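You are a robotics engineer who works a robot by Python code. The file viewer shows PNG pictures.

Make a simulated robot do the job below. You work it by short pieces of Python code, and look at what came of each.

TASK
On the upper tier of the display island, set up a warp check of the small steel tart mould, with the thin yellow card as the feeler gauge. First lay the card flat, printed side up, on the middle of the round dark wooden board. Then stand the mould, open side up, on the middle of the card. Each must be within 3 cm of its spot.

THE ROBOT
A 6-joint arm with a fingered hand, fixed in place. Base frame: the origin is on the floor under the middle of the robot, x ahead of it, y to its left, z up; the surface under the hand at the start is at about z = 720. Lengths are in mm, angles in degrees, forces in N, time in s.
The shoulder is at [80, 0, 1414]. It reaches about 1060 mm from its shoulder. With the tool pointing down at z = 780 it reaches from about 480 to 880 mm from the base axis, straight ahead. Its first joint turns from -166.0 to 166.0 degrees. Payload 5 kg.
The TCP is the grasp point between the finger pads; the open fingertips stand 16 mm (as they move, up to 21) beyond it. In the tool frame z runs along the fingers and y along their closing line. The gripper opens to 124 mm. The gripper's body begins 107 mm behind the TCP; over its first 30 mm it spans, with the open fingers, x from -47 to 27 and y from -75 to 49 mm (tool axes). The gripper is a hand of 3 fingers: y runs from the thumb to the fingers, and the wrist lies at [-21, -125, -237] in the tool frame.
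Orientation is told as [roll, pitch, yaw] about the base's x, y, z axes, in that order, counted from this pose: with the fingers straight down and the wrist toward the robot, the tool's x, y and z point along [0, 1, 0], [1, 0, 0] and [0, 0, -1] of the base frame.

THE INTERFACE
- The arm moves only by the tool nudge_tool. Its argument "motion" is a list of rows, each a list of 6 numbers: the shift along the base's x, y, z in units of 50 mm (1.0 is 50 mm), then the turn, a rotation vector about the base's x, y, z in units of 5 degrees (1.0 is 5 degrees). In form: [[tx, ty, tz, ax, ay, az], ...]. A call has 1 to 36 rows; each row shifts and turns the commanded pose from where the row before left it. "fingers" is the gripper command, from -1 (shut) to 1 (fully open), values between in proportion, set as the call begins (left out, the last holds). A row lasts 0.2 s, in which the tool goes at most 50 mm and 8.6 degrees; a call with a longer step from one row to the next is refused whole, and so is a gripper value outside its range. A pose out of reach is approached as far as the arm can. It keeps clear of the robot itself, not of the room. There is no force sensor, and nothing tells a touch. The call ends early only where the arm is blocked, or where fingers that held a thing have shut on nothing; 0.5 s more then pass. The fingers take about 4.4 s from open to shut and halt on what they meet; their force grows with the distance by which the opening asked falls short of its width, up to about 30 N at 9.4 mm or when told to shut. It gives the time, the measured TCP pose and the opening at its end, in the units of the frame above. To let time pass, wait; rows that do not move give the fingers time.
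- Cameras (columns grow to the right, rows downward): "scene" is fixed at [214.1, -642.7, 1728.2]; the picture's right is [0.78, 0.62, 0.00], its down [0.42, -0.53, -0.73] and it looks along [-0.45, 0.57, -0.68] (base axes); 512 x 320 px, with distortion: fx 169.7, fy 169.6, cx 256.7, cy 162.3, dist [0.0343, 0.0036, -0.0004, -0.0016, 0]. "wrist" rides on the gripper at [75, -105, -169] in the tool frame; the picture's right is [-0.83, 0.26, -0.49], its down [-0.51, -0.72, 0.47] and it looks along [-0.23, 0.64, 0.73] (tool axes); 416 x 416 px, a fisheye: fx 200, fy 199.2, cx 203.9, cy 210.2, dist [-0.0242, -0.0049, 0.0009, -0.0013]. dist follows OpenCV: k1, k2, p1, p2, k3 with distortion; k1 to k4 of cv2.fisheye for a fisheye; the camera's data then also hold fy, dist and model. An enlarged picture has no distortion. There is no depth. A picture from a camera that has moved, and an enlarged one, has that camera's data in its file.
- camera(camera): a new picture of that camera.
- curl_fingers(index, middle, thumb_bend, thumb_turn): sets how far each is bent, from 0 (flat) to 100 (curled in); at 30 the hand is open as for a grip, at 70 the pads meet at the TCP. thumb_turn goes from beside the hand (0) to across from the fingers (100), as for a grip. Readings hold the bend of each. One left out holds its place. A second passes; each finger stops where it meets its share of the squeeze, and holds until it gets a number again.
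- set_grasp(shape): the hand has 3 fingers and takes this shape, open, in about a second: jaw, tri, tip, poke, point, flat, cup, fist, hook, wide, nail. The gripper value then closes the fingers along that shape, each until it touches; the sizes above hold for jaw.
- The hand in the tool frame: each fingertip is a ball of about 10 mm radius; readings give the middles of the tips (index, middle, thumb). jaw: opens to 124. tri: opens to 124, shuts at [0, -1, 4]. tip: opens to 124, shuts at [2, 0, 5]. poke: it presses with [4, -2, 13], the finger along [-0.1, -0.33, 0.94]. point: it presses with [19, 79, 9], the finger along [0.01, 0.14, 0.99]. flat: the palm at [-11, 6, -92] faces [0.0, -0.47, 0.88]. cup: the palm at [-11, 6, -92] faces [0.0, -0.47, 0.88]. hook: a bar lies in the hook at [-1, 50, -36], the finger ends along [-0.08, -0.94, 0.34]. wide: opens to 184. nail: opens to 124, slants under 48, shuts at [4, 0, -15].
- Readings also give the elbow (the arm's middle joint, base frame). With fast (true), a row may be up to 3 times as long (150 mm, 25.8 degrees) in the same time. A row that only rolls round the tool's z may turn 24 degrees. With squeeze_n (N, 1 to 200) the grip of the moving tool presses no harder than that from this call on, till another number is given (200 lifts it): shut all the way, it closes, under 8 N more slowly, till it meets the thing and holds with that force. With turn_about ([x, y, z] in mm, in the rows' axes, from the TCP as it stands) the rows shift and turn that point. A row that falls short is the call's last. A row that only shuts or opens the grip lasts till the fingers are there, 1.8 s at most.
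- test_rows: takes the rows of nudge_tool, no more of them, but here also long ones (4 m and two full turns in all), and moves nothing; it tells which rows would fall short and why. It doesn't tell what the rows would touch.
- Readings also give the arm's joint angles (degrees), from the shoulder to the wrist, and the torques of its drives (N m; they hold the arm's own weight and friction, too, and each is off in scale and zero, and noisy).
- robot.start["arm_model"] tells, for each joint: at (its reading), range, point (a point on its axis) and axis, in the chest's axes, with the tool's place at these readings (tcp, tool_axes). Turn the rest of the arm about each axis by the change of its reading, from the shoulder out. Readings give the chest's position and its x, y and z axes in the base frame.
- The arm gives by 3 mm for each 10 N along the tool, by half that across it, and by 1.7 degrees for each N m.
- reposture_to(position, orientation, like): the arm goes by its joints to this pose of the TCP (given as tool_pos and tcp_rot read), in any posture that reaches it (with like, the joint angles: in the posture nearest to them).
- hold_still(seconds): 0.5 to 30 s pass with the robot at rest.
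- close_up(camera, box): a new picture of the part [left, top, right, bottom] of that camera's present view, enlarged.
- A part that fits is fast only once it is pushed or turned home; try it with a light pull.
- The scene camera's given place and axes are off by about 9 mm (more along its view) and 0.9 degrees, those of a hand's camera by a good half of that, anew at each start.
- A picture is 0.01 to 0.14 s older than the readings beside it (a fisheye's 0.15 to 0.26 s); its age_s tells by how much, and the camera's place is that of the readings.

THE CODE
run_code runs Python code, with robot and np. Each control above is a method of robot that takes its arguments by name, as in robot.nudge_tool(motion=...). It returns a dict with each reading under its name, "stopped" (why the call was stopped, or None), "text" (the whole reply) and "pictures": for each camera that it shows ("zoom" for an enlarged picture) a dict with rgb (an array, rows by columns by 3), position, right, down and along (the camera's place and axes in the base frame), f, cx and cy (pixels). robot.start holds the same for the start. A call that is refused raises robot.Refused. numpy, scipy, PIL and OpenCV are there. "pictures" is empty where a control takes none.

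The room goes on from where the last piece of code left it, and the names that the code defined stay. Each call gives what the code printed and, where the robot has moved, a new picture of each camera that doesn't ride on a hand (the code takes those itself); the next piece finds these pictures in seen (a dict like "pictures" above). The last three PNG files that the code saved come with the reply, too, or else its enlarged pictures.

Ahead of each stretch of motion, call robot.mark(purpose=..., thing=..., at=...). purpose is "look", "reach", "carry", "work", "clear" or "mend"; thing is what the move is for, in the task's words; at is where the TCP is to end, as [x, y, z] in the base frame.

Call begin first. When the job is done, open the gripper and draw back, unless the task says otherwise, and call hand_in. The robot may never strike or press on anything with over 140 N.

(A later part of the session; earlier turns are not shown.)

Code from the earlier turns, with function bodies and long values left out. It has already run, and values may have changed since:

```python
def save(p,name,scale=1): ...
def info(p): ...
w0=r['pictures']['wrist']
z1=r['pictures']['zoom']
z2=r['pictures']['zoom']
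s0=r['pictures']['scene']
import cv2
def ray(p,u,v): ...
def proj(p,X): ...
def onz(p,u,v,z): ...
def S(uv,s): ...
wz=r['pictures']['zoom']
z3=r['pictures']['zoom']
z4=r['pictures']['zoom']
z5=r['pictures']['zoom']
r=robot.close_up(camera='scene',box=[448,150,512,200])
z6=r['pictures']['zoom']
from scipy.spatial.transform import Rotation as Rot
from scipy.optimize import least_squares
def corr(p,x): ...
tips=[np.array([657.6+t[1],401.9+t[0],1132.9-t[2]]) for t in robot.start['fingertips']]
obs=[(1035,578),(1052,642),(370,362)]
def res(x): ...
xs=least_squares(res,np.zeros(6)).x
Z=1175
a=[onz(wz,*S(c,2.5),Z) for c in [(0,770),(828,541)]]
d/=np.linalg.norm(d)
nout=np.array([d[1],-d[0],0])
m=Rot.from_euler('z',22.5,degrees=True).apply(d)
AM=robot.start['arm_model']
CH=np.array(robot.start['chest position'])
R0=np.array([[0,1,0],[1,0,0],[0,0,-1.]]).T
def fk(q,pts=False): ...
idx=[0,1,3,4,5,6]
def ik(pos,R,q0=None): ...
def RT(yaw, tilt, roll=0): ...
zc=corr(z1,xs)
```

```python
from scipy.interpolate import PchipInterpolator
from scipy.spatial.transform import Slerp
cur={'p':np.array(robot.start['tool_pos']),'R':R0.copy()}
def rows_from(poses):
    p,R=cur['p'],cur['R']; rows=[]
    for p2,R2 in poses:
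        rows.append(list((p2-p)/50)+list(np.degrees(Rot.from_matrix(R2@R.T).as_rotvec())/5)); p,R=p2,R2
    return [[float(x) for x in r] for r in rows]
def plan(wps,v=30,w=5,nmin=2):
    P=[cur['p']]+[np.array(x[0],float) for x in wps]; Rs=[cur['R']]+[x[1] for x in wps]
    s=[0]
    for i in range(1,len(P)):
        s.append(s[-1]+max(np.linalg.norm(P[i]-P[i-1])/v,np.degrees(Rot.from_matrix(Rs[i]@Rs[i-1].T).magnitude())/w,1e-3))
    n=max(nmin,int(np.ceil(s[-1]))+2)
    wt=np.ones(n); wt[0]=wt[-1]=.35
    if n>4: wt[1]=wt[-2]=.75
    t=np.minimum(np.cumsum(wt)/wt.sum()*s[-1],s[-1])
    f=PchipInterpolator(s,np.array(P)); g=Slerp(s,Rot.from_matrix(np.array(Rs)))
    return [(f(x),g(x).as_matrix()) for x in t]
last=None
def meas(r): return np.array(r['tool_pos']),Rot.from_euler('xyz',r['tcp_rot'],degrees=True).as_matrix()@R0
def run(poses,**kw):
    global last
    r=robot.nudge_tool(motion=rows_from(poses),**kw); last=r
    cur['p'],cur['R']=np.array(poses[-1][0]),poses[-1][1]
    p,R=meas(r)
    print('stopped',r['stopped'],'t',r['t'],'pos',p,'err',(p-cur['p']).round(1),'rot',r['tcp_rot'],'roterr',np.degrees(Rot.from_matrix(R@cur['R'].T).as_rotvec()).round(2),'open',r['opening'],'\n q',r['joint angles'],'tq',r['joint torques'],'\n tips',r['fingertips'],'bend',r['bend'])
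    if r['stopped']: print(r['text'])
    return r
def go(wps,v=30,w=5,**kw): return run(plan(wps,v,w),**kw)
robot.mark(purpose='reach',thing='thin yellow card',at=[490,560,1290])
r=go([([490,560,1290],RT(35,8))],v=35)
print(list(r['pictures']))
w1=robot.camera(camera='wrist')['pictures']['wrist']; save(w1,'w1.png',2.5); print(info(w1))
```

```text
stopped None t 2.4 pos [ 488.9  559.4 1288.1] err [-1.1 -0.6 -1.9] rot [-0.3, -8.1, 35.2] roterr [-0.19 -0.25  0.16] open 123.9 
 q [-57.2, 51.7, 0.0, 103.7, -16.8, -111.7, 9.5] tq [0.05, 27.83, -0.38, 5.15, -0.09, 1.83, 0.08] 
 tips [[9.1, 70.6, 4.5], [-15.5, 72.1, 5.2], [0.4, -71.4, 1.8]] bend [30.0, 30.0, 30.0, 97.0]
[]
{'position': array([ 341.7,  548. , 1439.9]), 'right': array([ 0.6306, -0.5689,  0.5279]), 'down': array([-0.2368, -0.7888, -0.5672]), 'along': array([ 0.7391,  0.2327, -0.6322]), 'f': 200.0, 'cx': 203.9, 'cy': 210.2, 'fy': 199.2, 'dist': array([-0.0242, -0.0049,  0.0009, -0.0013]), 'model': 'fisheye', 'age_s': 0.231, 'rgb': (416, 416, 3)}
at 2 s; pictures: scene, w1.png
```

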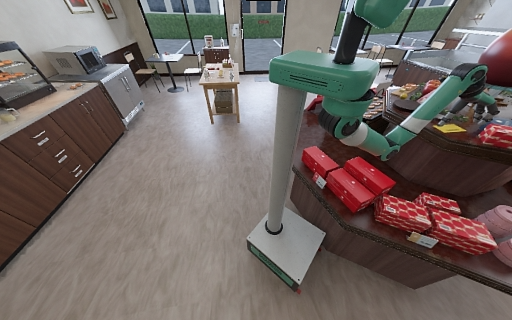

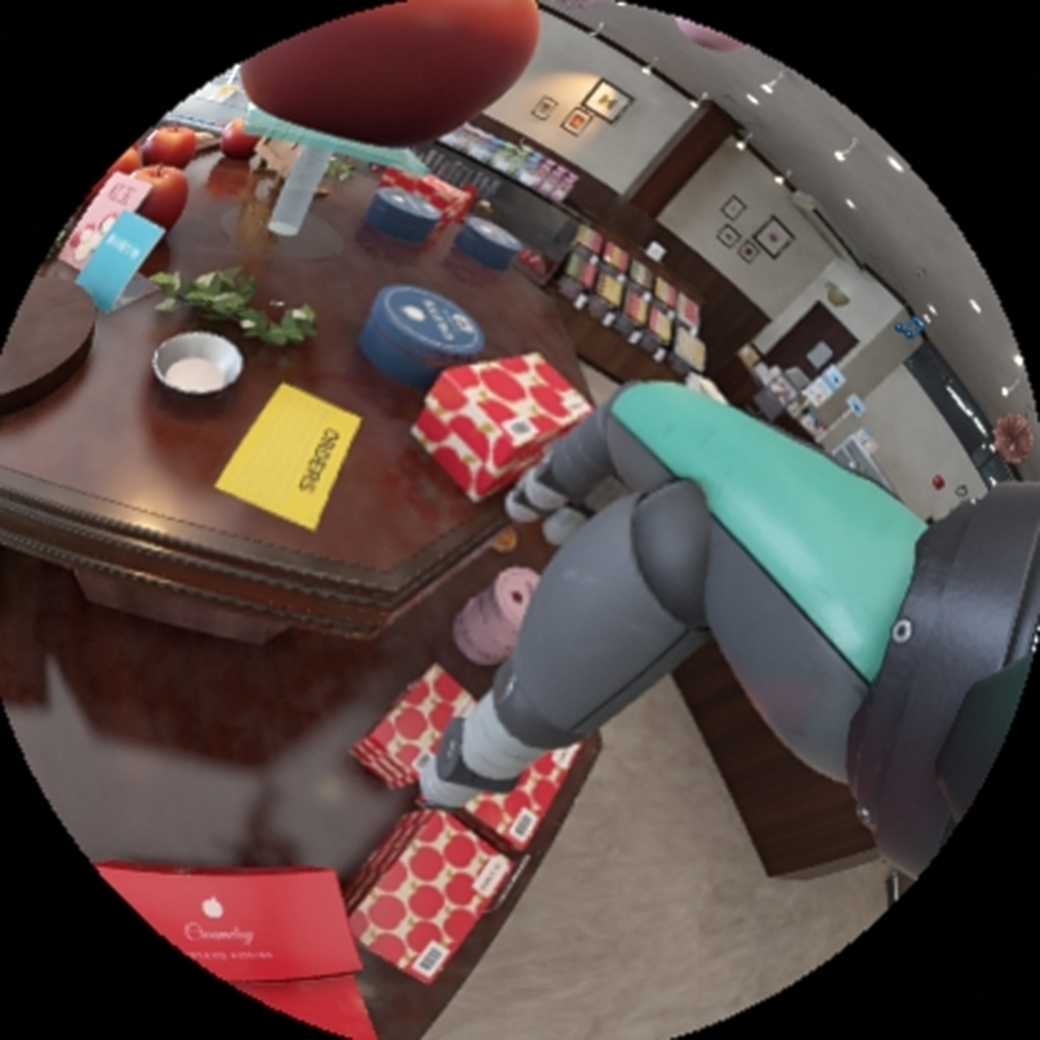

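```python
def cu(cam,box,name=None,s=2.5):
    r=robot.close_up(camera=cam,box=[int(b) for b in box]); p=r['pictures']['zoom']
    if name: save(p,name,s)
    return p
r1=robot.camera(camera='wrist'); w1=r1['pictures']['wrist']; print(info(w1)); print(r1['text'])
w1a=cu('wrist',[50,120,170,240],'a.png'); print(info(w1a))
s1a=cu('scene',[424,100,488,140],'b.png'); print(info(s1a))
s1b=cu('scene',[432,80,512,130],'c.png'); print(info(s1b))
```

```text
{'position': array([ 341.7,  548. , 1439.9]), 'right': array([ 0.6306, -0.5689,  0.5279]), 'down': array([-0.2368, -0.7888, -0.5672]), 'along': array([ 0.7391,  0.2327, -0.6322]), 'f': 200.0, 'cx': 203.9, 'cy': 210.2, 'fy': 199.2, 'dist': array([-0.0242, -0.0049,  0.0009, -0.0013]), 'model': 'fisheye', 'age_s': 0.231, 'rgb': (416, 416, 3)}
taken
{'position': array([ 341.7,  548. , 1439.9]), 'right': array([ 0.6306, -0.5689,  0.5279]), 'down': array([-0.2368, -0.7888, -0.5672]), 'along': array([ 0.7391,  0.2327, -0.6322]), 'f': 439.6, 'cx': 491.8, 'cy': 309.6, 'age_s': 0.231, 'rgb': (416, 416, 3)}
{'position': array([ 214.1, -642.7, 1728.2]), 'right': array([0.7835, 0.6214, 0.    ]), 'down': array([ 0.424 , -0.5345, -0.7311]), 'along': array([-0.4543,  0.5728, -0.6823]), 'f': 1385.3, 'cx': -1293.8, 'cy': 490.5, 'age_s': 0.026, 'rgb': (320, 512, 3)}
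{'position': array([ 214.1, -642.7, 1728.2]), 'right': array([0.7835, 0.6214, 0.    ]), 'down': array([ 0.424 , -0.5345, -0.7311]), 'along': array([-0.4543,  0.5728, -0.6823]), 'f': 1109.5, 'cx': -1070.1, 'cy': 515.1, 'age_s': 0.026, 'rgb': (320, 512, 3)}
at 2 s; pictures: a.png, b.png, c.png
```

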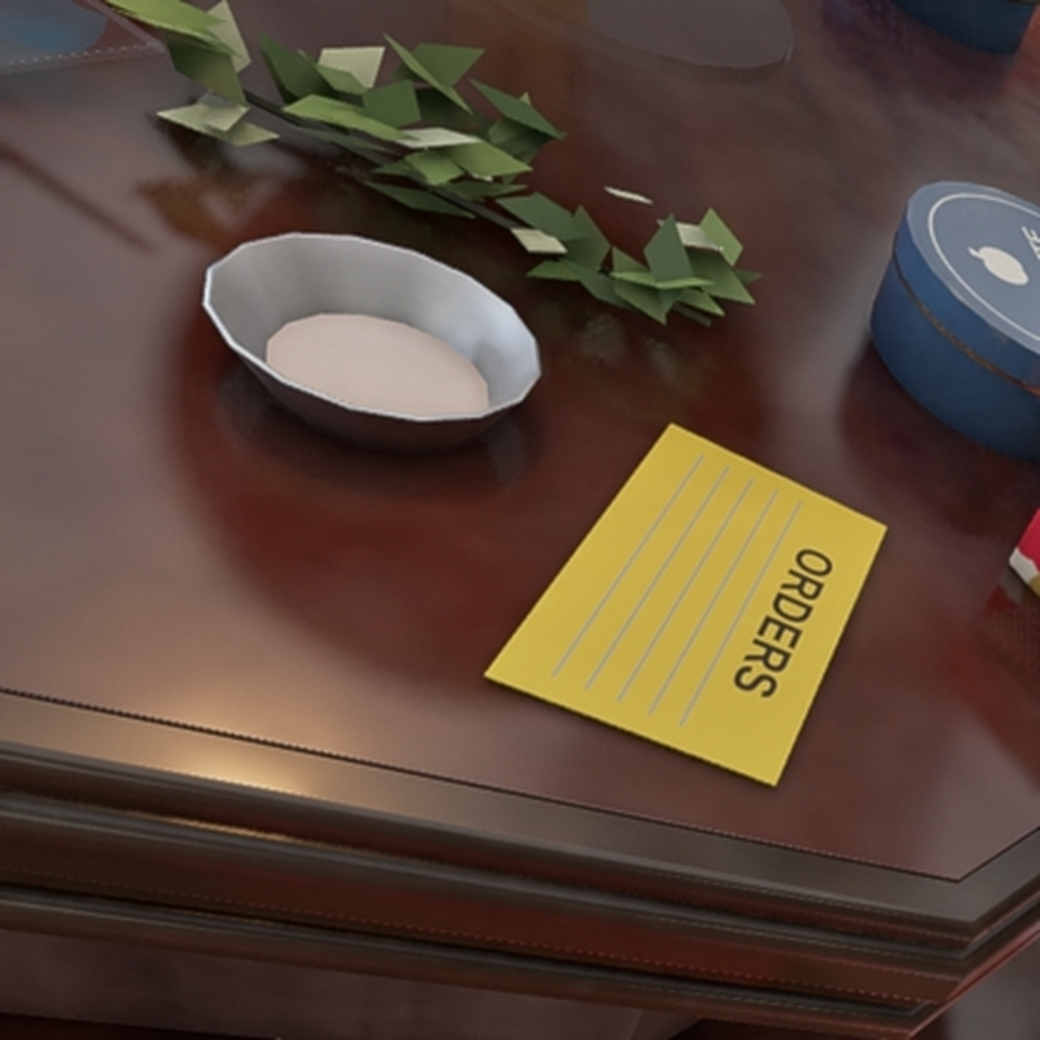

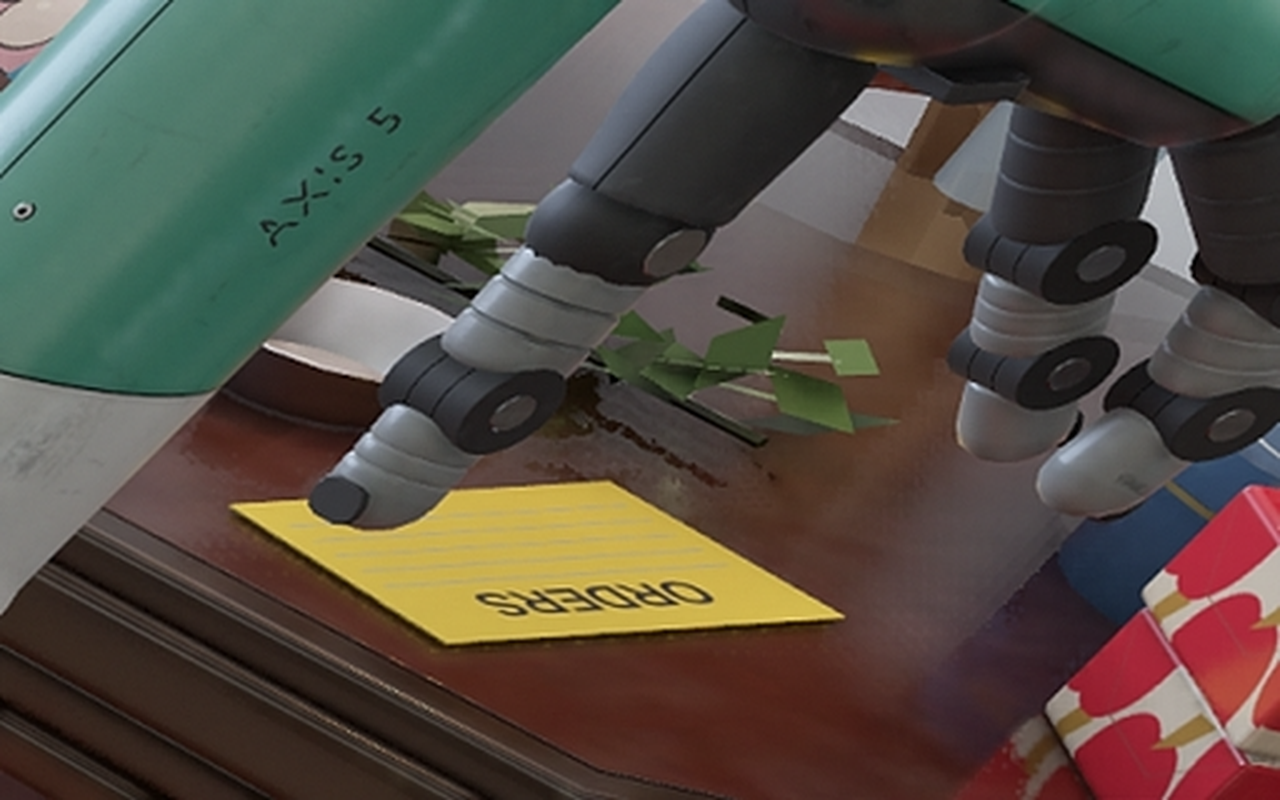

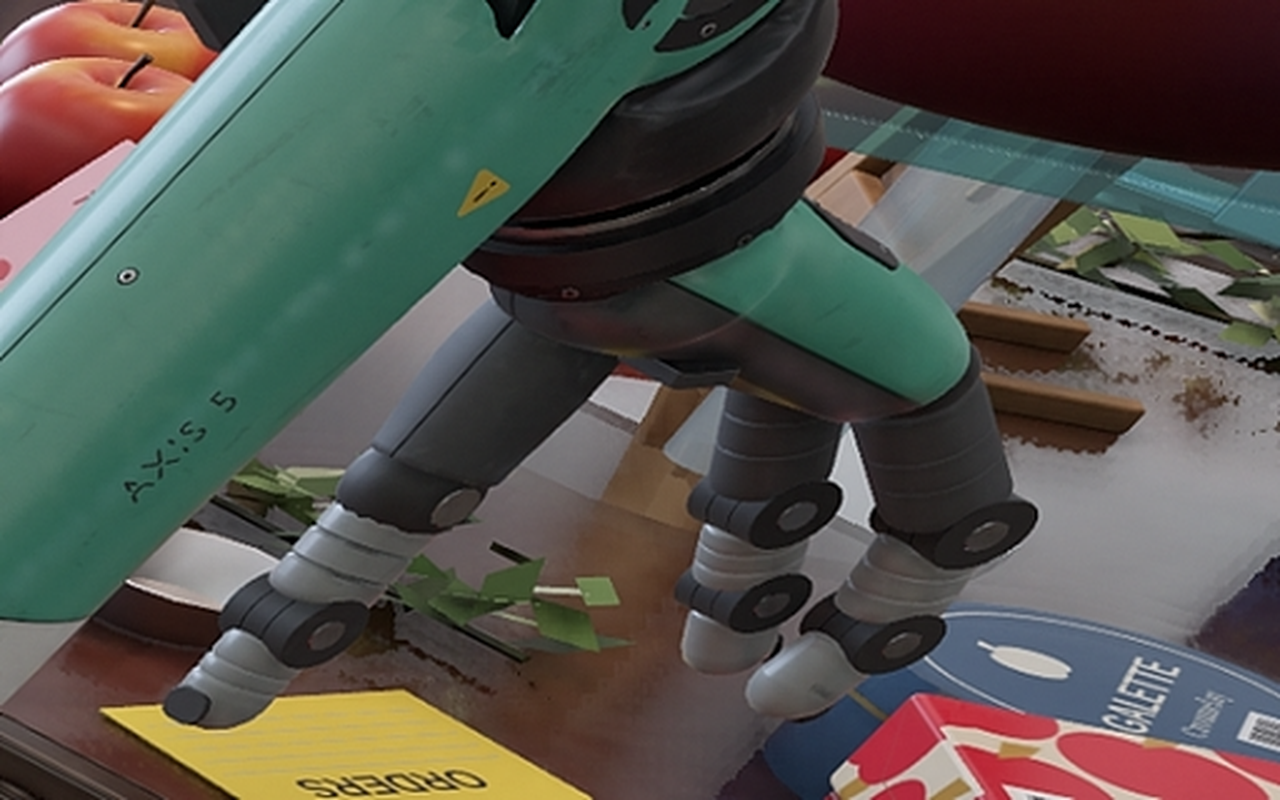

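```python
from scipy.ndimage import map_coordinates
def yel(rgb):
    a=rgb.astype(float); return (a[...,1]-a[...,2])*0.5+a[...,1]*0.5
def edge_line(p,a,b,s=2.5,t0=.1,t1=.9,hw=4):
    Y=yel(p['rgb']); a=np.array(S(a,s)); b=np.array(S(b,s)); d=(b-a)/np.linalg.norm(b-a); n=np.array([-d[1],d[0]]); pts=[]
    for t in np.linspace(t0,t1,30):
        c=a+(b-a)*t; o=np.linspace(-hw,hw,16*hw+1); v=map_coordinates(Y,[c[1]+o*n[1],c[0]+o*n[0]],order=1)
        m=(v[:4].mean()+v[-4:].mean())/2; k=np.where((v[:-1]-m)*(v[1:]-m)<=0)[0]
        if len(k): pts.append(c+n*o[k[len(k)//2]])
    pts=np.array(pts); c=pts.mean(0); u=np.linalg.svd(pts-c)[2][1]; return np.r_[u,-u@c]
def corners(p,C,s=2.5):
    L=[edge_line(p,C[i],C[(i+1)%4],s) for i in range(4)]
    out=[]
    for i in range(4):
        x=np.cross(L[i-1],L[i]); out.append(x[:2]/x[2])
    return np.array(out)
cw1=corners(w1a,[(485,675),(671,423),(888,527),(776,786)])
cs1=corners(s1a,[(229,506),(610,481),(845,617),(446,643)])
print(cw1*2.5+.75,cs1*2.5+.75)
def tri(obs):
    A=np.zeros((3,3)); b=np.zeros(3)
    for p,uv in obs:
        d=ray(p,*uv); M=np.eye(3)-np.outer(d,d); A+=M; b+=M@p['position']
    return np.linalg.solve(A,b)
for z in (1165,1175,1185):
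    C=np.array([onz(w1a,*c,z) for c in cw1]); print(z,C.round(1).tolist(),[np.linalg.norm(C[i]-C[i-1]).round(1) for i in range(4)])
    C=np.array([onz(corr(s1a,xs),*c,z) for c in cs1]); print(z,C.round(1).tolist(),[np.linalg.norm(C[i]-C[i-1]).round(1) for i in range(4)])
w1b=cu('wrist',[190,170,250,230],'a.png',2); w1c=cu('wrist',[155,275,215,335],'b.png',2)
p1,R1=meas(last); rd1=last
for t in last['fingertips']:
    X=p1+R1@t; print(proj(w1b,X)*2+.5,proj(w1c,X)*2+.5,proj(corr(s1a,xs),X)*2.5+.75)
```

```text
[[481.95994049 675.40663794]
 [670.63215934 421.79912077]
 [887.39652793 526.39057291]
 [775.21560937 786.19737922]] [[228.82873664 505.58716166]
 [607.27774807 479.58604797]
 [847.73372161 617.41198907]
 [445.14965426 643.28116467]]
1165 [[438.5, 750.1, 1165.0], [530.6, 844.6, 1165.0], [586.7, 789.9, 1165.0], [494.3, 695.6, 1165.0]] [np.float64(78.0), np.float64(132.0), np.float64(78.3), np.float64(132.0)]
1165 [[454.9, 761.2, 1165.0], [546.2, 854.7, 1165.0], [601.3, 798.3, 1165.0], [508.7, 705.9, 1165.0]] [np.float64(77.1), np.float64(130.7), np.float64(78.8), np.float64(130.8)]
1175 [[435.0, 742.8, 1175.0], [523.8, 833.9, 1175.0], [577.8, 781.1, 1175.0], [488.7, 690.2, 1175.0]] [np.float64(75.1), np.float64(127.2), np.float64(75.5), np.float64(127.2)]
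1175 [[450.5, 736.4, 1175.0], [540.3, 828.2, 1175.0], [594.3, 772.8, 1175.0], [503.4, 682.1, 1175.0]] [np.float64(75.8), np.float64(128.4), np.float64(77.4), np.float64(128.5)]
1185 [[431.5, 735.4, 1185.0], [516.9, 823.1, 1185.0], [568.8, 772.3, 1185.0], [483.2, 684.9, 1185.0]] [np.float64(72.3), np.float64(122.4), np.float64(72.6), np.float64(122.4)]
1185 [[446.2, 711.5, 1185.0], [534.3, 801.7, 1185.0], [587.4, 747.3, 1185.0], [498.1, 658.2, 1185.0]] [np.float64(74.4), np.float64(126.1), np.float64(76.0), np.float64(126.2)]
[346.80608665 441.79538071] [ 761.64310376 -764.44852552] [977.96102762 421.4705063 ]
[552.47949428 564.7973049 ] [ 915.32163439 -672.54187025] [1067.34317069  474.43525234]
[ -31.86947005 2111.13185571] [478.69790532 482.87449766] [357.61622096 482.08308269]
at 2 s; pictures: a.png, b.png
```

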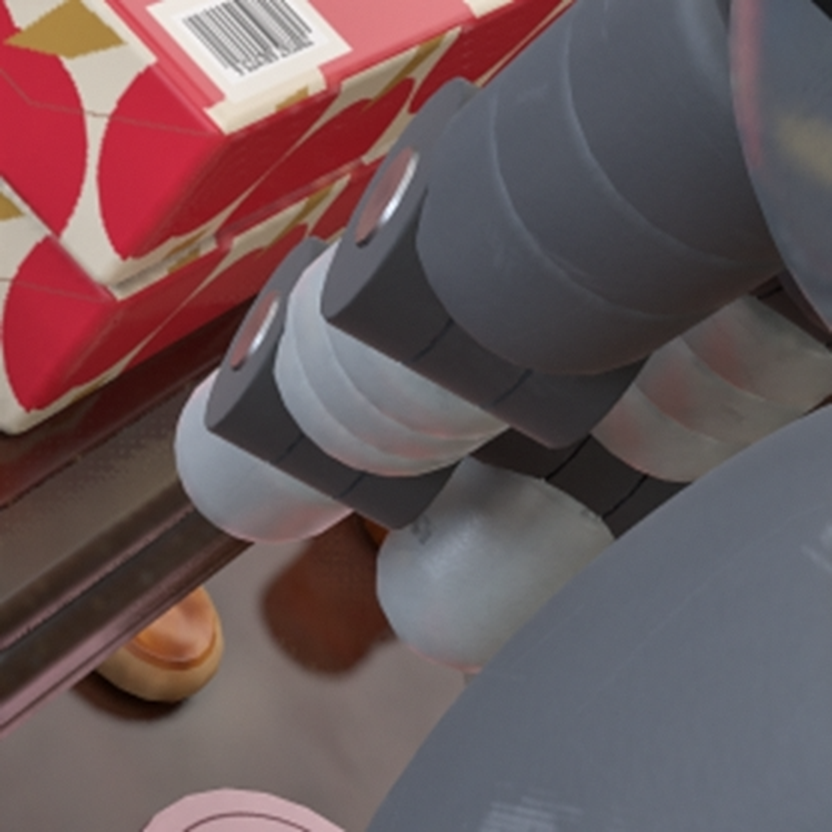

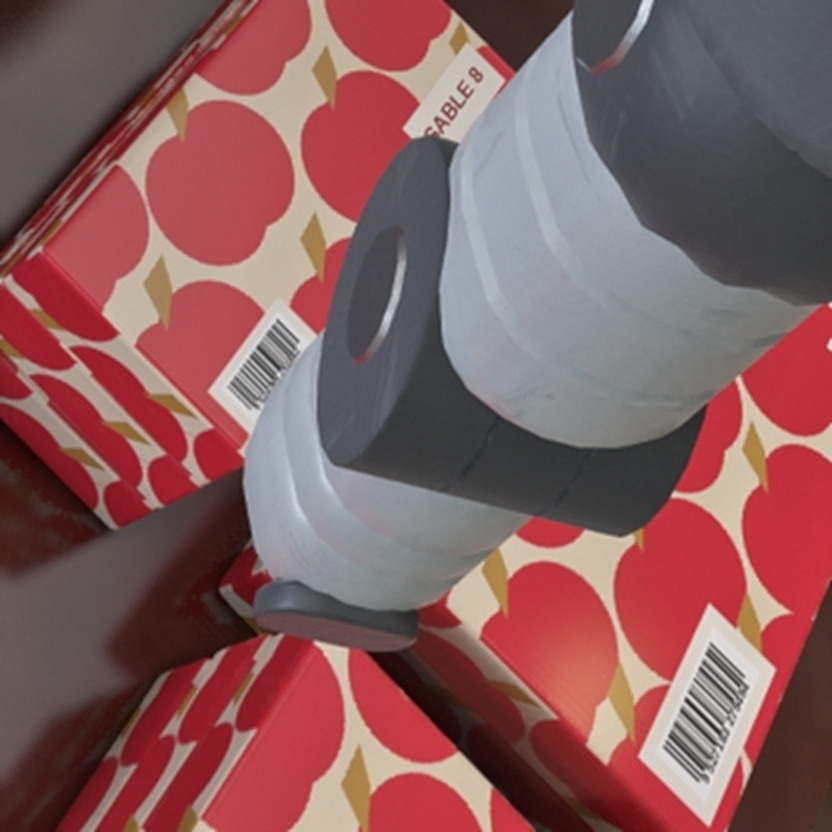

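```python
def corw(p,x):
    q=dict(p); B=np.array([p['right'],p['down'],p['along']]).T
    B2=B@Rot.from_rotvec(np.radians(x[:3])).as_matrix()
    q['right'],q['down'],q['along']=B2.T; q['position']=p['position']+B@x[3:6]; return q
def iss(p): return abs(p['position'][1]+642.7)<1
def CC(p,xs_=None,xw_=None): return corr(p,xs if xs_ is None else xs_) if iss(p) else corw(p,xw if xw_ is None else xw_)
xw=np.zeros(6)
known=[]
for X,o in zip(tips,obs): known.append((z6,X,S(o,2.5),3))
T1=[p1+R1@t for t in rd1['fingertips']]
for X,o in zip(T1,[(1012,425),(1092,478),(388,488)]): known.append((s1a,X,S(o,2.5),4))
known+= [(w1b,T1[0],S((272,447),2),3),(w1b,T1[1],S((472,577),2),3),(w1c,T1[2],S((380,486),2),6)]
sift=cv2.SIFT_create(contrastThreshold=0.02)
def feats(p):
    g=cv2.cvtColor(p['rgb'],cv2.COLOR_RGB2GRAY); k,d=sift.detectAndCompute(g,None); return np.array([x.pt for x in k])-.25,d
def match(pa,pb,tol=.03,ratio=.7):
    ka,da=feats(pa); kb,db=feats(pb); out=[]
    if da is None or db is None or len(db)<2: return out
    for m,n in cv2.BFMatcher().knnMatch(da,db,k=2):
        if m.distance<ratio*n.distance:
            o=[(pa,ka[m.queryIdx]),(pb,kb[m.trainIdx])]; oc=[(CC(p),u) for p,u in o]; X=tri(oc)
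            e=[np.linalg.norm(ray(p,*u)-(X-p['position'])/np.linalg.norm(X-p['position'])) for p,u in oc]
            if max(e)<tol and not any(np.allclose(o[0][1],x[0][1]) for x in out): out.append(o)
    return out
M01=match(w0,w1); print(len(M01))
man=[[(w1a,S((959,880),2.5)),(s1a,S((600,773),2.5))],
     [(w1a,S((762,275),2.5)),(s1a,S((897,422),2.5))],
     [(w1a,S((755,304),2.5)),(s1a,S((853,432),2.5))],
     [(w1a,S((672,212),2.5)),(s1a,S((786,314),2.5))],
     [(w1a,S((157,114),2.5)),(z2,S((365,141),2.5))],
     [(w1a,S((485,48),2.5)),(z2,S((824,119),2.5))],
     [(w1a,S((384,34),2.5)),(z2,S((696,101),2.5))]]
cardobs=[(w1a,cw1),(s1a,cs1)]
def cardpts(c):
    u=np.array([np.cos(np.radians(c[3])),np.sin(np.radians(c[3])),0]); v=np.array([-u[1],u[0],0])
    return np.array([c[:3]+a*u*c[4]/2+b*v*c[5]/2 for a,b in[(-1,1),(1,1),(1,-1),(-1,-1)]])
def angres(p,uv,X):
    d=X-p['position']; d=d/np.linalg.norm(d); return np.cross(ray(p,*uv),d)
def BA(tracks,x0=None):
    def res(x):
        a,b,c=x[:6],x[6:12],x[12:18]; r=[a[:3]/.55,a[3:]/6,b[:3]/.33,b[3:]/3.3]
        for p,X,o,s in known: r.append((proj(CC(p,a,b),X)-o)/s)
        for p,cs in cardobs:
            q=CC(p,a,b)
            for X,o in zip(cardpts(c),cs):
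                if not np.isnan(o[0]): r.append((proj(q,X)-o)/.6)
        for o in tracks:
            oc=[(CC(p,a,b),u) for p,u in o]; X=tri(oc)
            for p,u in oc: r.append(angres(p,u,X)*min(p['f'],800)/.6)
        # seam line seen from the start pose
        s0_=onz(CC(w1a,a,b),*S((959,880),2.5),c[2]-1); l=[onz(CC(wz,a,b),*S(k,2.5),c[2]-1) for k in [(0,770),(828,541)]]
        d=(l[1]-l[0]); d/=np.linalg.norm(d); r.append([np.cross(d,s0_-l[0])[2]/1.0])
        return np.concatenate(r)
    s=least_squares(res,np.r_[xs,xw,515,760,1175,45.7,127,76] if x0 is None else x0,loss='soft_l1',f_scale=1.5)
    cov=np.linalg.inv(s.jac.T@s.jac); return s,np.sqrt(np.diag(cov))
np.set_printoptions(suppress=True,precision=2,linewidth=160)
s,sd=BA(man+M01); print(s.x,'\n',sd,'\n',s.fun[:46],s.fun[-1],np.abs(s.fun).max())
```

```text
63
[  -0.2    -0.15    0.92   -6.34  -15.14   13.29   -0.9     0.48   -0.12    5.36   -5.05   -2.14  517.64  764.9  1168.53   45.2   130.19   78.02] 
 [0.18 0.22 0.22 5.77 4.79 5.04 0.13 0.18 0.17 0.9  0.68 1.27 1.26 1.25 1.31 0.24 0.85 0.48] 
 [-0.37 -0.27  1.68 -1.06 -2.52  2.21 -2.74  1.44 -0.35  1.62 -1.53 -0.65  0.55  0.2   0.74 -0.41  0.86 -1.11 -0.32  0.25  0.45  0.29  0.13 -0.31 -0.76  1.1
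  0.07 -0.42  1.57  0.1   1.56 -0.3  -0.55 -0.33 -0.93  0.11  0.61 -0.17 -2.04 -1.71  0.99  0.48 -0.49  0.77 -0.1   0.39] 2.765585953182809 7.639012550127612
at 2 s; pictures: none, as the robot has not moved
```

```python
def key(p): return tuple(np.round(p['position'],1))
PN={}
def CC(p,xs_=None,xw_=None,pn=None):
    if iss(p): return corr(p,xs if xs_ is None else xs_)
    q=corw(p,xw if xw_ is None else xw_); pn=PN if pn is None else pn
    return corr(q,pn[key(p)]) if key(p) in pn else q
def rays_cam(p,uv):
    d=ray(p,*uv); return np.array([d@p['right'],d@p['down'],d@p['along']])
def BA(tracks,keys,c0):
    camsp={}
    for o in tracks:
        for p,u in o: camsp.setdefault(key(p),p)
    cl=list(camsp); I=np.array([[cl.index(key(p)) for p,u in o] for o in tracks])
    D=np.array([[rays_cam(p,u) for p,u in o] for o in tracks]); Wt=np.array([[min(p['f'],800)/.5 for p,u in o] for o in tracks])
    def res(x):
        a,b,c=x[:6],x[6:12],x[12:18]; pn={k:x[18+6*i:24+6*i] for i,k in enumerate(keys)}
        r=[a[:3]/.55,a[3:]/6,b[:3]/.35,b[3:]/3.3]
        for v in pn.values(): r+=[v[:3]/.12,v[3:]/.6]
        for p,X,o,s in known: r.append((proj(CC(p,a,b,{}),X)-o)/s)
        for p,cs in cardobs:
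            q=CC(p,a,b,pn)
            for X,o in zip(cardpts(c),cs):
                if not np.isnan(o[0]): r.append((proj(q,X)-o)/.5)
        s0_=onz(CC(w1a,a,b,pn),*S((959,880),2.5),c[2]-1); l=[onz(CC(wz,a,b,pn),*S(k,2.5),c[2]-1) for k in [(0,770),(828,541)]]
        d=(l[1]-l[0]); d/=np.linalg.norm(d); r.append([np.cross(d,s0_-l[0])[2]/1.0])
        Q=[CC(camsp[k],a,b,pn) for k in cl]; B=np.array([np.array([q['right'],q['down'],q['along']]).T for q in Q]); O=np.array([q['position'] for q in Q])
        d=np.einsum('nkij,nkj->nki',B[I],D); t=O[I[:,1]]-O[I[:,0]]; t/=np.linalg.norm(t,axis=1)[:,None]
        e=np.einsum('ni,ni->n',np.cross(d[:,0],d[:,1]),t)
        sg=np.sqrt((np.linalg.norm(np.cross(d[:,1],t),axis=1)/Wt[:,0])**2+(np.linalg.norm(np.cross(d[:,0],t),axis=1)/Wt[:,1])**2)
        e=e/sg; r.append(np.sign(e)*np.sqrt(2*np.log1p(e*e/2)))
        return np.concatenate(r)
    s=least_squares(res,np.r_[xs,xw,c0,np.concatenate([PN.get(k,np.zeros(6)) for k in keys])])
    return s,np.sqrt(np.diag(np.linalg.inv(s.jac.T@s.jac)))
keys=[key(w0),key(w1)]
s,sd=BA(man+M01,keys,[515,760,1172,45.5,128,77]); print(s.x.reshape(-1,6),'\n',sd.reshape(-1,6),'\n',s.fun[:70])
xs,xw,card=s.x[:6],s.x[6:12],s.x[12:18]; PN={k:s.x[18+6*i:24+6*i] for i,k in enumerate(keys)}
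Z=card[2]-1
sa,sb=[onz(CC(w1a),*S(k,2.5),Z) for k in [(0,689),(959,880)]]; te=(sb-sa)/np.linalg.norm(sb-sa); nin=np.array([-te[1],te[0],0])
print(sa,sb,np.degrees(np.arctan2(nin[1],nin[0])),'card s',(card[:3]-sa)@nin,(cardpts(card)-sa)@nin,'t',(card[:3]-sb)@te)
W1=[cu('wrist',b) for b in ([140,105,240,205],[10,50,110,150],[90,50,210,170],[210,60,330,180],[130,300,230,400])]
w1m=cu('wrist',[52,120,106,174],'a.png'); w1e=cu('wrist',[120,205,180,265],'b.png')
```

```text
[[  -0.22   -0.12    0.96   -4.68  -13.04   12.81]
 [  -0.57   -0.16   -0.14    8.24   -3.37   -0.71]
 [ 517.17  763.16 1169.16   45.32  129.63   77.64]
 [   0.05   -0.04    0.27    0.14    0.32    1.03]
 [  -0.05    0.03   -0.29    0.58   -0.19   -0.65]] 
 [[0.14 0.17 0.18 4.52 3.6  3.57]
 [0.2  0.19 0.17 0.9  0.96 1.08]
 [1.12 1.28 1.14 0.21 0.69 0.34]
 [0.11 0.11 0.1  0.59 0.58 0.55]
 [0.09 0.1  0.09 0.55 0.58 0.55]] 
 [-0.39 -0.21  1.75 -0.78 -2.17  2.14 -1.61 -0.44 -0.4   2.5  -1.02 -0.21  0.4  -0.3   2.21  0.23  0.53  1.71 -0.4   0.25 -2.43  0.96 -0.32 -1.08  0.79  0.45
  0.98 -0.14  0.87 -0.94 -0.22  0.22  0.57  0.26  0.06 -0.33 -0.78  0.71  0.43 -0.58  0.24  0.45  1.11 -0.04 -0.41  0.06 -0.61 -0.16  0.31 -0.45 -1.81 -1.66
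  1.13  0.6  -0.77  0.66  0.48  0.58  1.37 -0.25 -0.54 -0.05 -0.42  0.53 -1.14 -0.22 -0.61 -1.61 -0.81 -0.4 ]
[ 359.26  761.19 1168.16] [ 535.49  642.36 1168.16] 56.00866497314285 card s 89.91122940565982 [ 33.42 160.8  146.4   19.02] t -82.72134299053978
at 2 s; pictures: a.png, b.png
```

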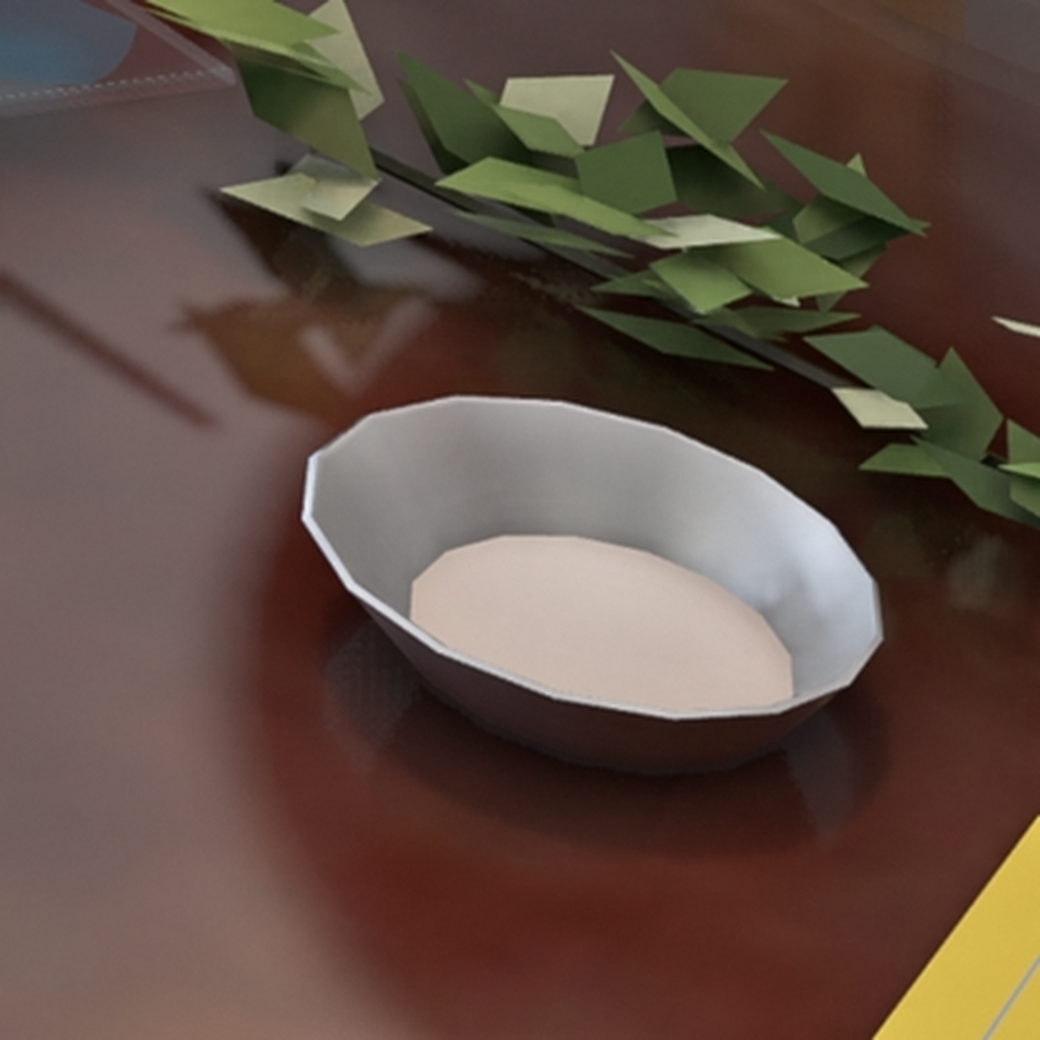

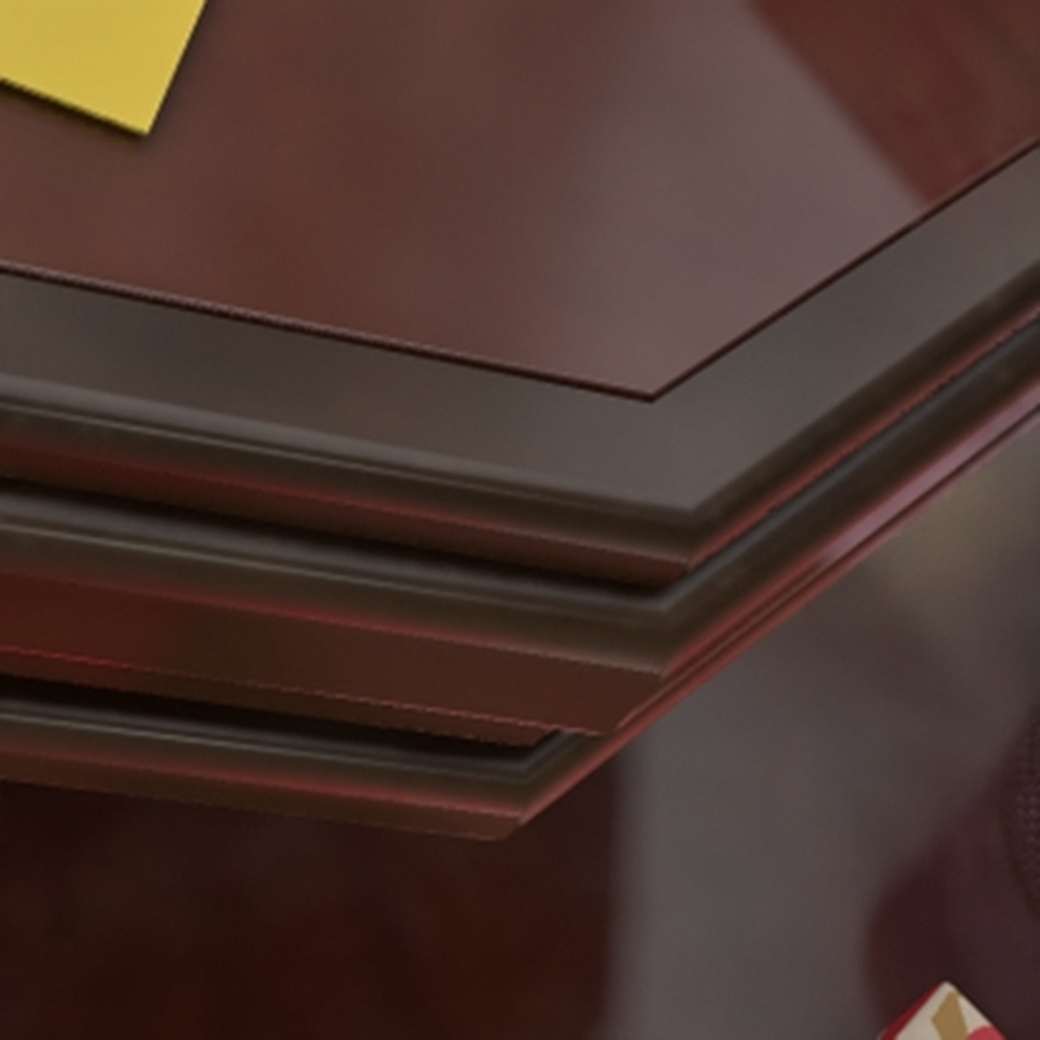

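```python
FT=np.array([-3.2,71.35,4.85]); up=np.array([0,0,1.])
Rd=RT(55,15)
tip0=card[:3]+2*nin
pc=tip0+10*up-Rd@FT
print(pc,'thumb s',(pc+Rd@[0.4,-71.4,1.8]-sa)@nin)
robot.mark(purpose='reach',thing='thin yellow card',at=[float(x) for x in pc])
r=go([(pc+25*up,Rd)],v=30); rd2=r
w2=robot.camera(camera='wrist')['pictures']['wrist']; save(w2,'w.png',2.5)
def box_around(p,X,m=8,size=None):
    uv=np.array([proj(CC(p),x) for x in np.atleast_2d(X)]); lo=uv.min(0)-m; hi=uv.max(0)+m; c=(lo+hi)/2
    H,W=p['rgb'].shape[:2]; w=max(hi[0]-lo[0],(hi[1]-lo[1])*W/H) if size is None else size; h=w*H/W
    l=np.clip(c[0]-w/2,0,W-w); t=np.clip(c[1]-h/2,0,H-h); return [l,t,l+w,t+h]
w2a=cu('wrist',box_around(w2,cardpts(card),20),'a.png')
print([proj(CC(w2a),X)*2.5+.75 for X in cardpts(card)])
s2a=cu('scene',[424,105,488,145],'b.png')
```

```text
[ 475.41  709.17 1165.38] thumb s -46.67921884671011
stopped None t 4.4 pos [ 473.7  709.7 1189.8] err [-1.7  0.5 -0.6] rot [-0.2, -14.9, 55.1] roterr [-0.19 -0.1   0.05] open 124.0 
 q [-60.7, 47.7, 0.0, 85.7, -4.6, -81.7, 4.2] tq [-1.01, 30.27, -0.37, 8.5, 0.11, 2.0, 0.06] 
 tips [[9.1, 70.6, 4.5], [-15.5, 72.1, 5.2], [0.4, -71.4, 1.8]] bend [30.0, 30.0, 30.0, 97.0]
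[array([258.79, 532.47]), array([528.13, 179.15]), array([807.65, 392.81]), array([678.97, 835.11])]
at 4 s; pictures: scene, w.png, a.png, b.png
```

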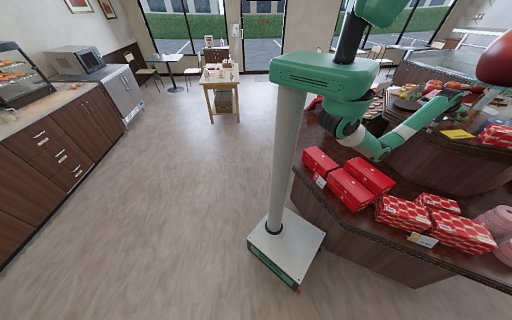

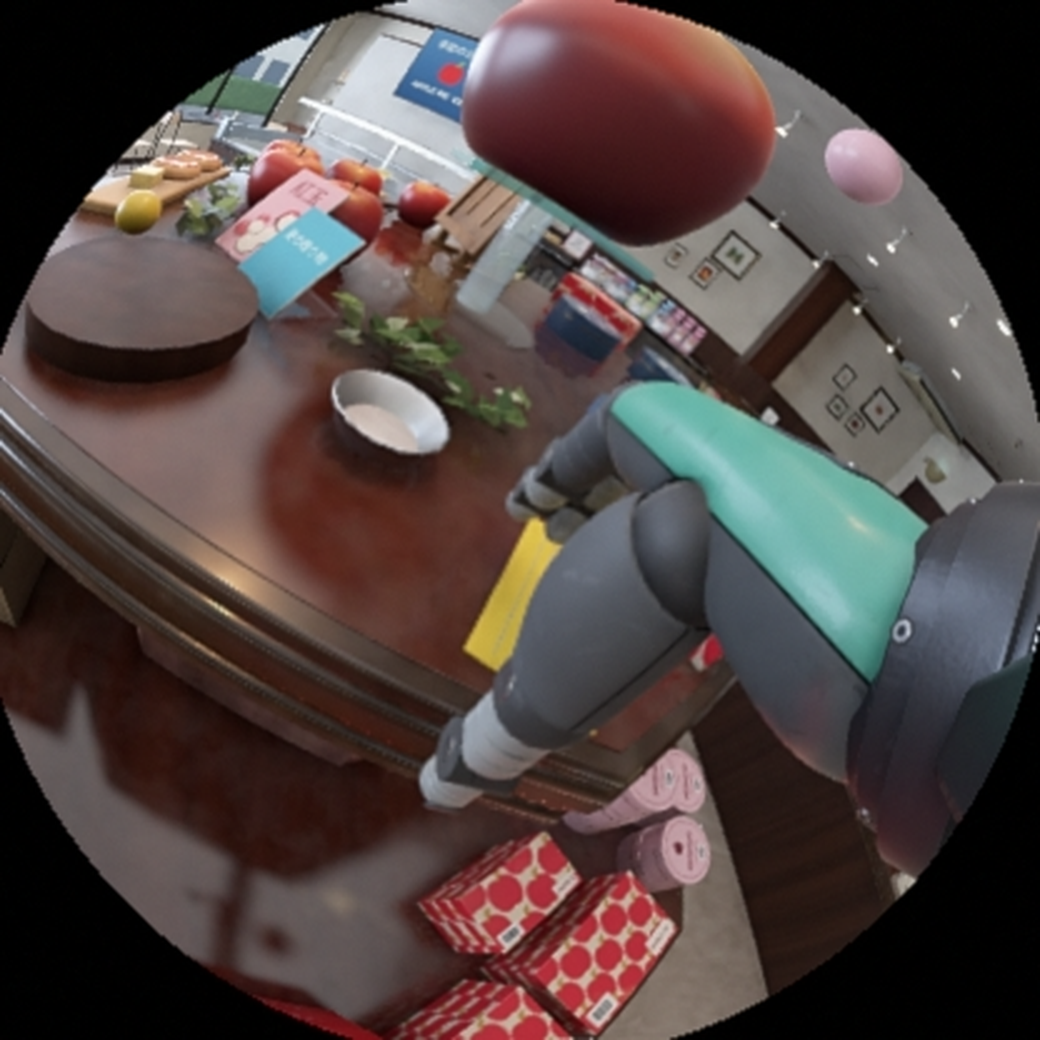

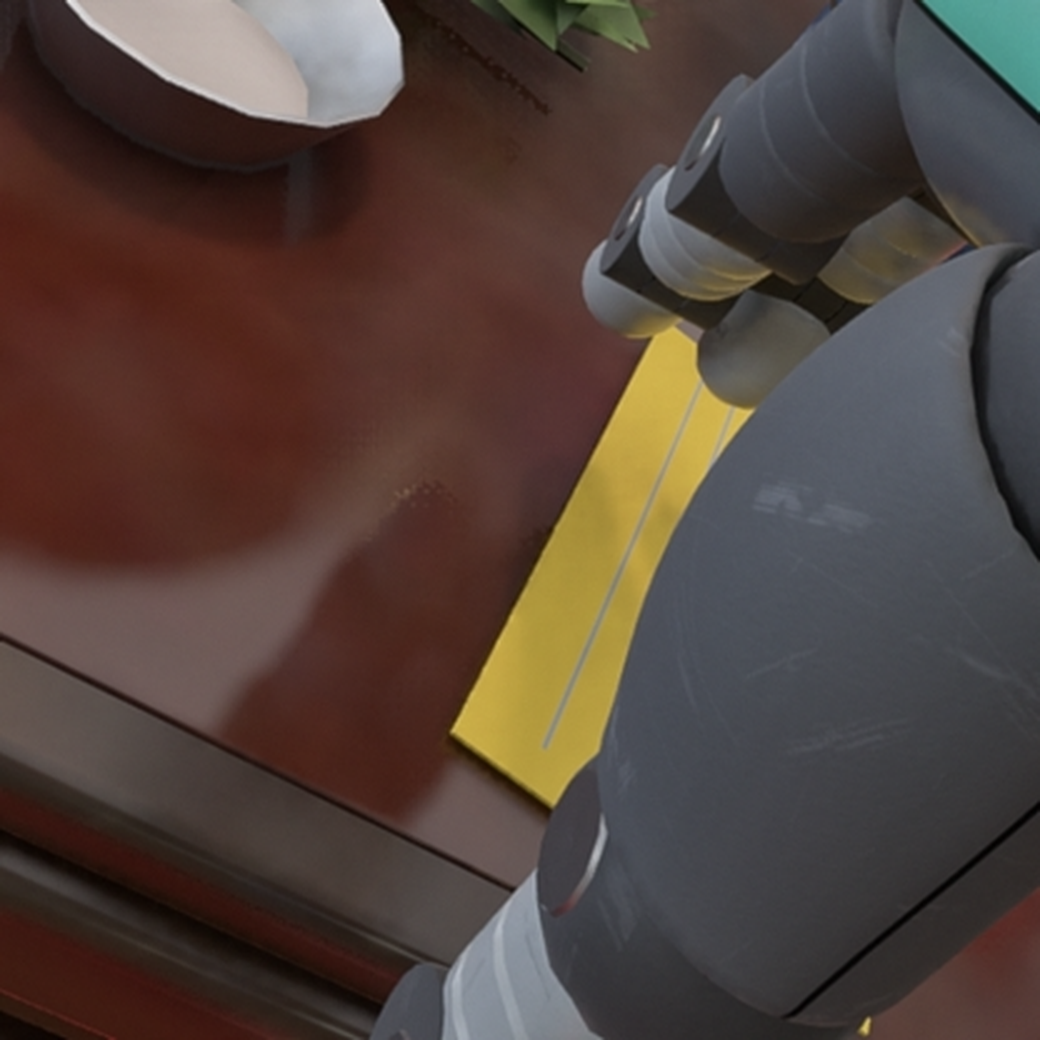

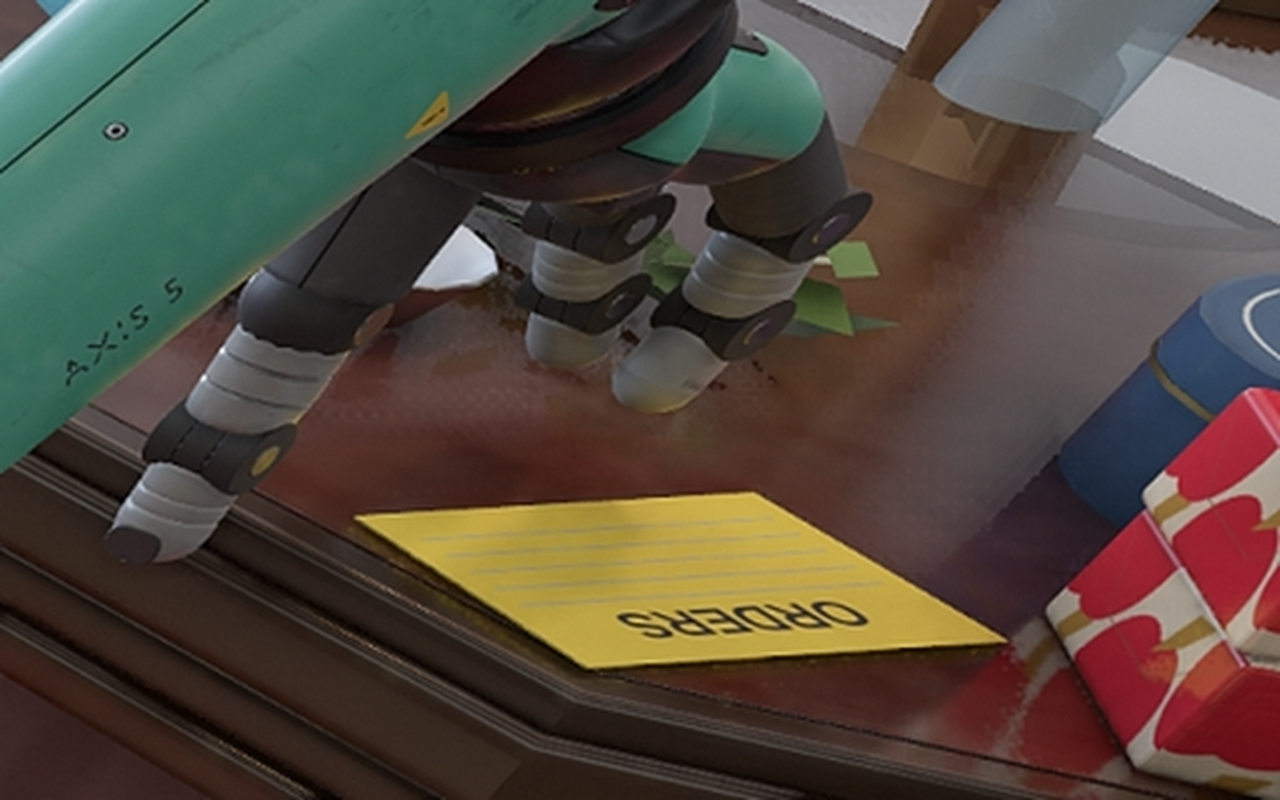

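```python
def fitcard(C):
    c=C.mean(0); u=(C[1]+C[2]-C[0]-C[3]); return np.r_[c,np.degrees(np.arctan2(u[1],u[0])),np.linalg.norm(u)/2,np.linalg.norm(C[0]+C[1]-C[2]-C[3])/2]
cs2=corners(s2a,[(355,517),(753,492),(1007,641),(588,668)])
C=np.array([onz(CC(s2a),*c,card[2]) for c in cs2]); card2=fitcard(C); print(C,card2)
print('wrist corner',onz(CC(w2a),*S((451,733),2.5),card[2]))
print('s',(card2[:3]-sa)@nin,(C-sa)@nin,'t',(card2[:3]-sb)@te,(C-sb)@te)
p2,R2=meas(rd2)
for t in rd2['fingertips']:
    X=p2+R2@t; print(X,proj(CC(s2a),X)*2.5+.75)
w2m=cu('wrist',[125,110,220,205],'a.png'); w2b=cu('wrist',[5,60,150,205],'b.png')
s2b=cu('scene',[448,105,512,145],'c.png')
```

```text
[[ 477.35  693.43 1169.16]
 [ 569.34  785.3  1169.16]
 [ 624.3   731.16 1169.16]
 [ 531.85  638.79 1169.16]] [ 550.71  712.17 1169.16   44.97  130.34   77.16]
wrist corner [ 464.95  710.03 1169.16]
s 66.38770175520901 [  9.84 137.43 123.27  -5.  ] t -26.40316024854289 [-76.75 -51.84  24.    -1.02]
[ 505.95  771.81 1203.57] [567.48 338.18]
[ 527.05  759.05 1203.37] [658.36 379.93]
[ 434.16  653.72 1169.7 ] [162.93 520.41]
at 4 s; pictures: a.png, b.png, c.png
```

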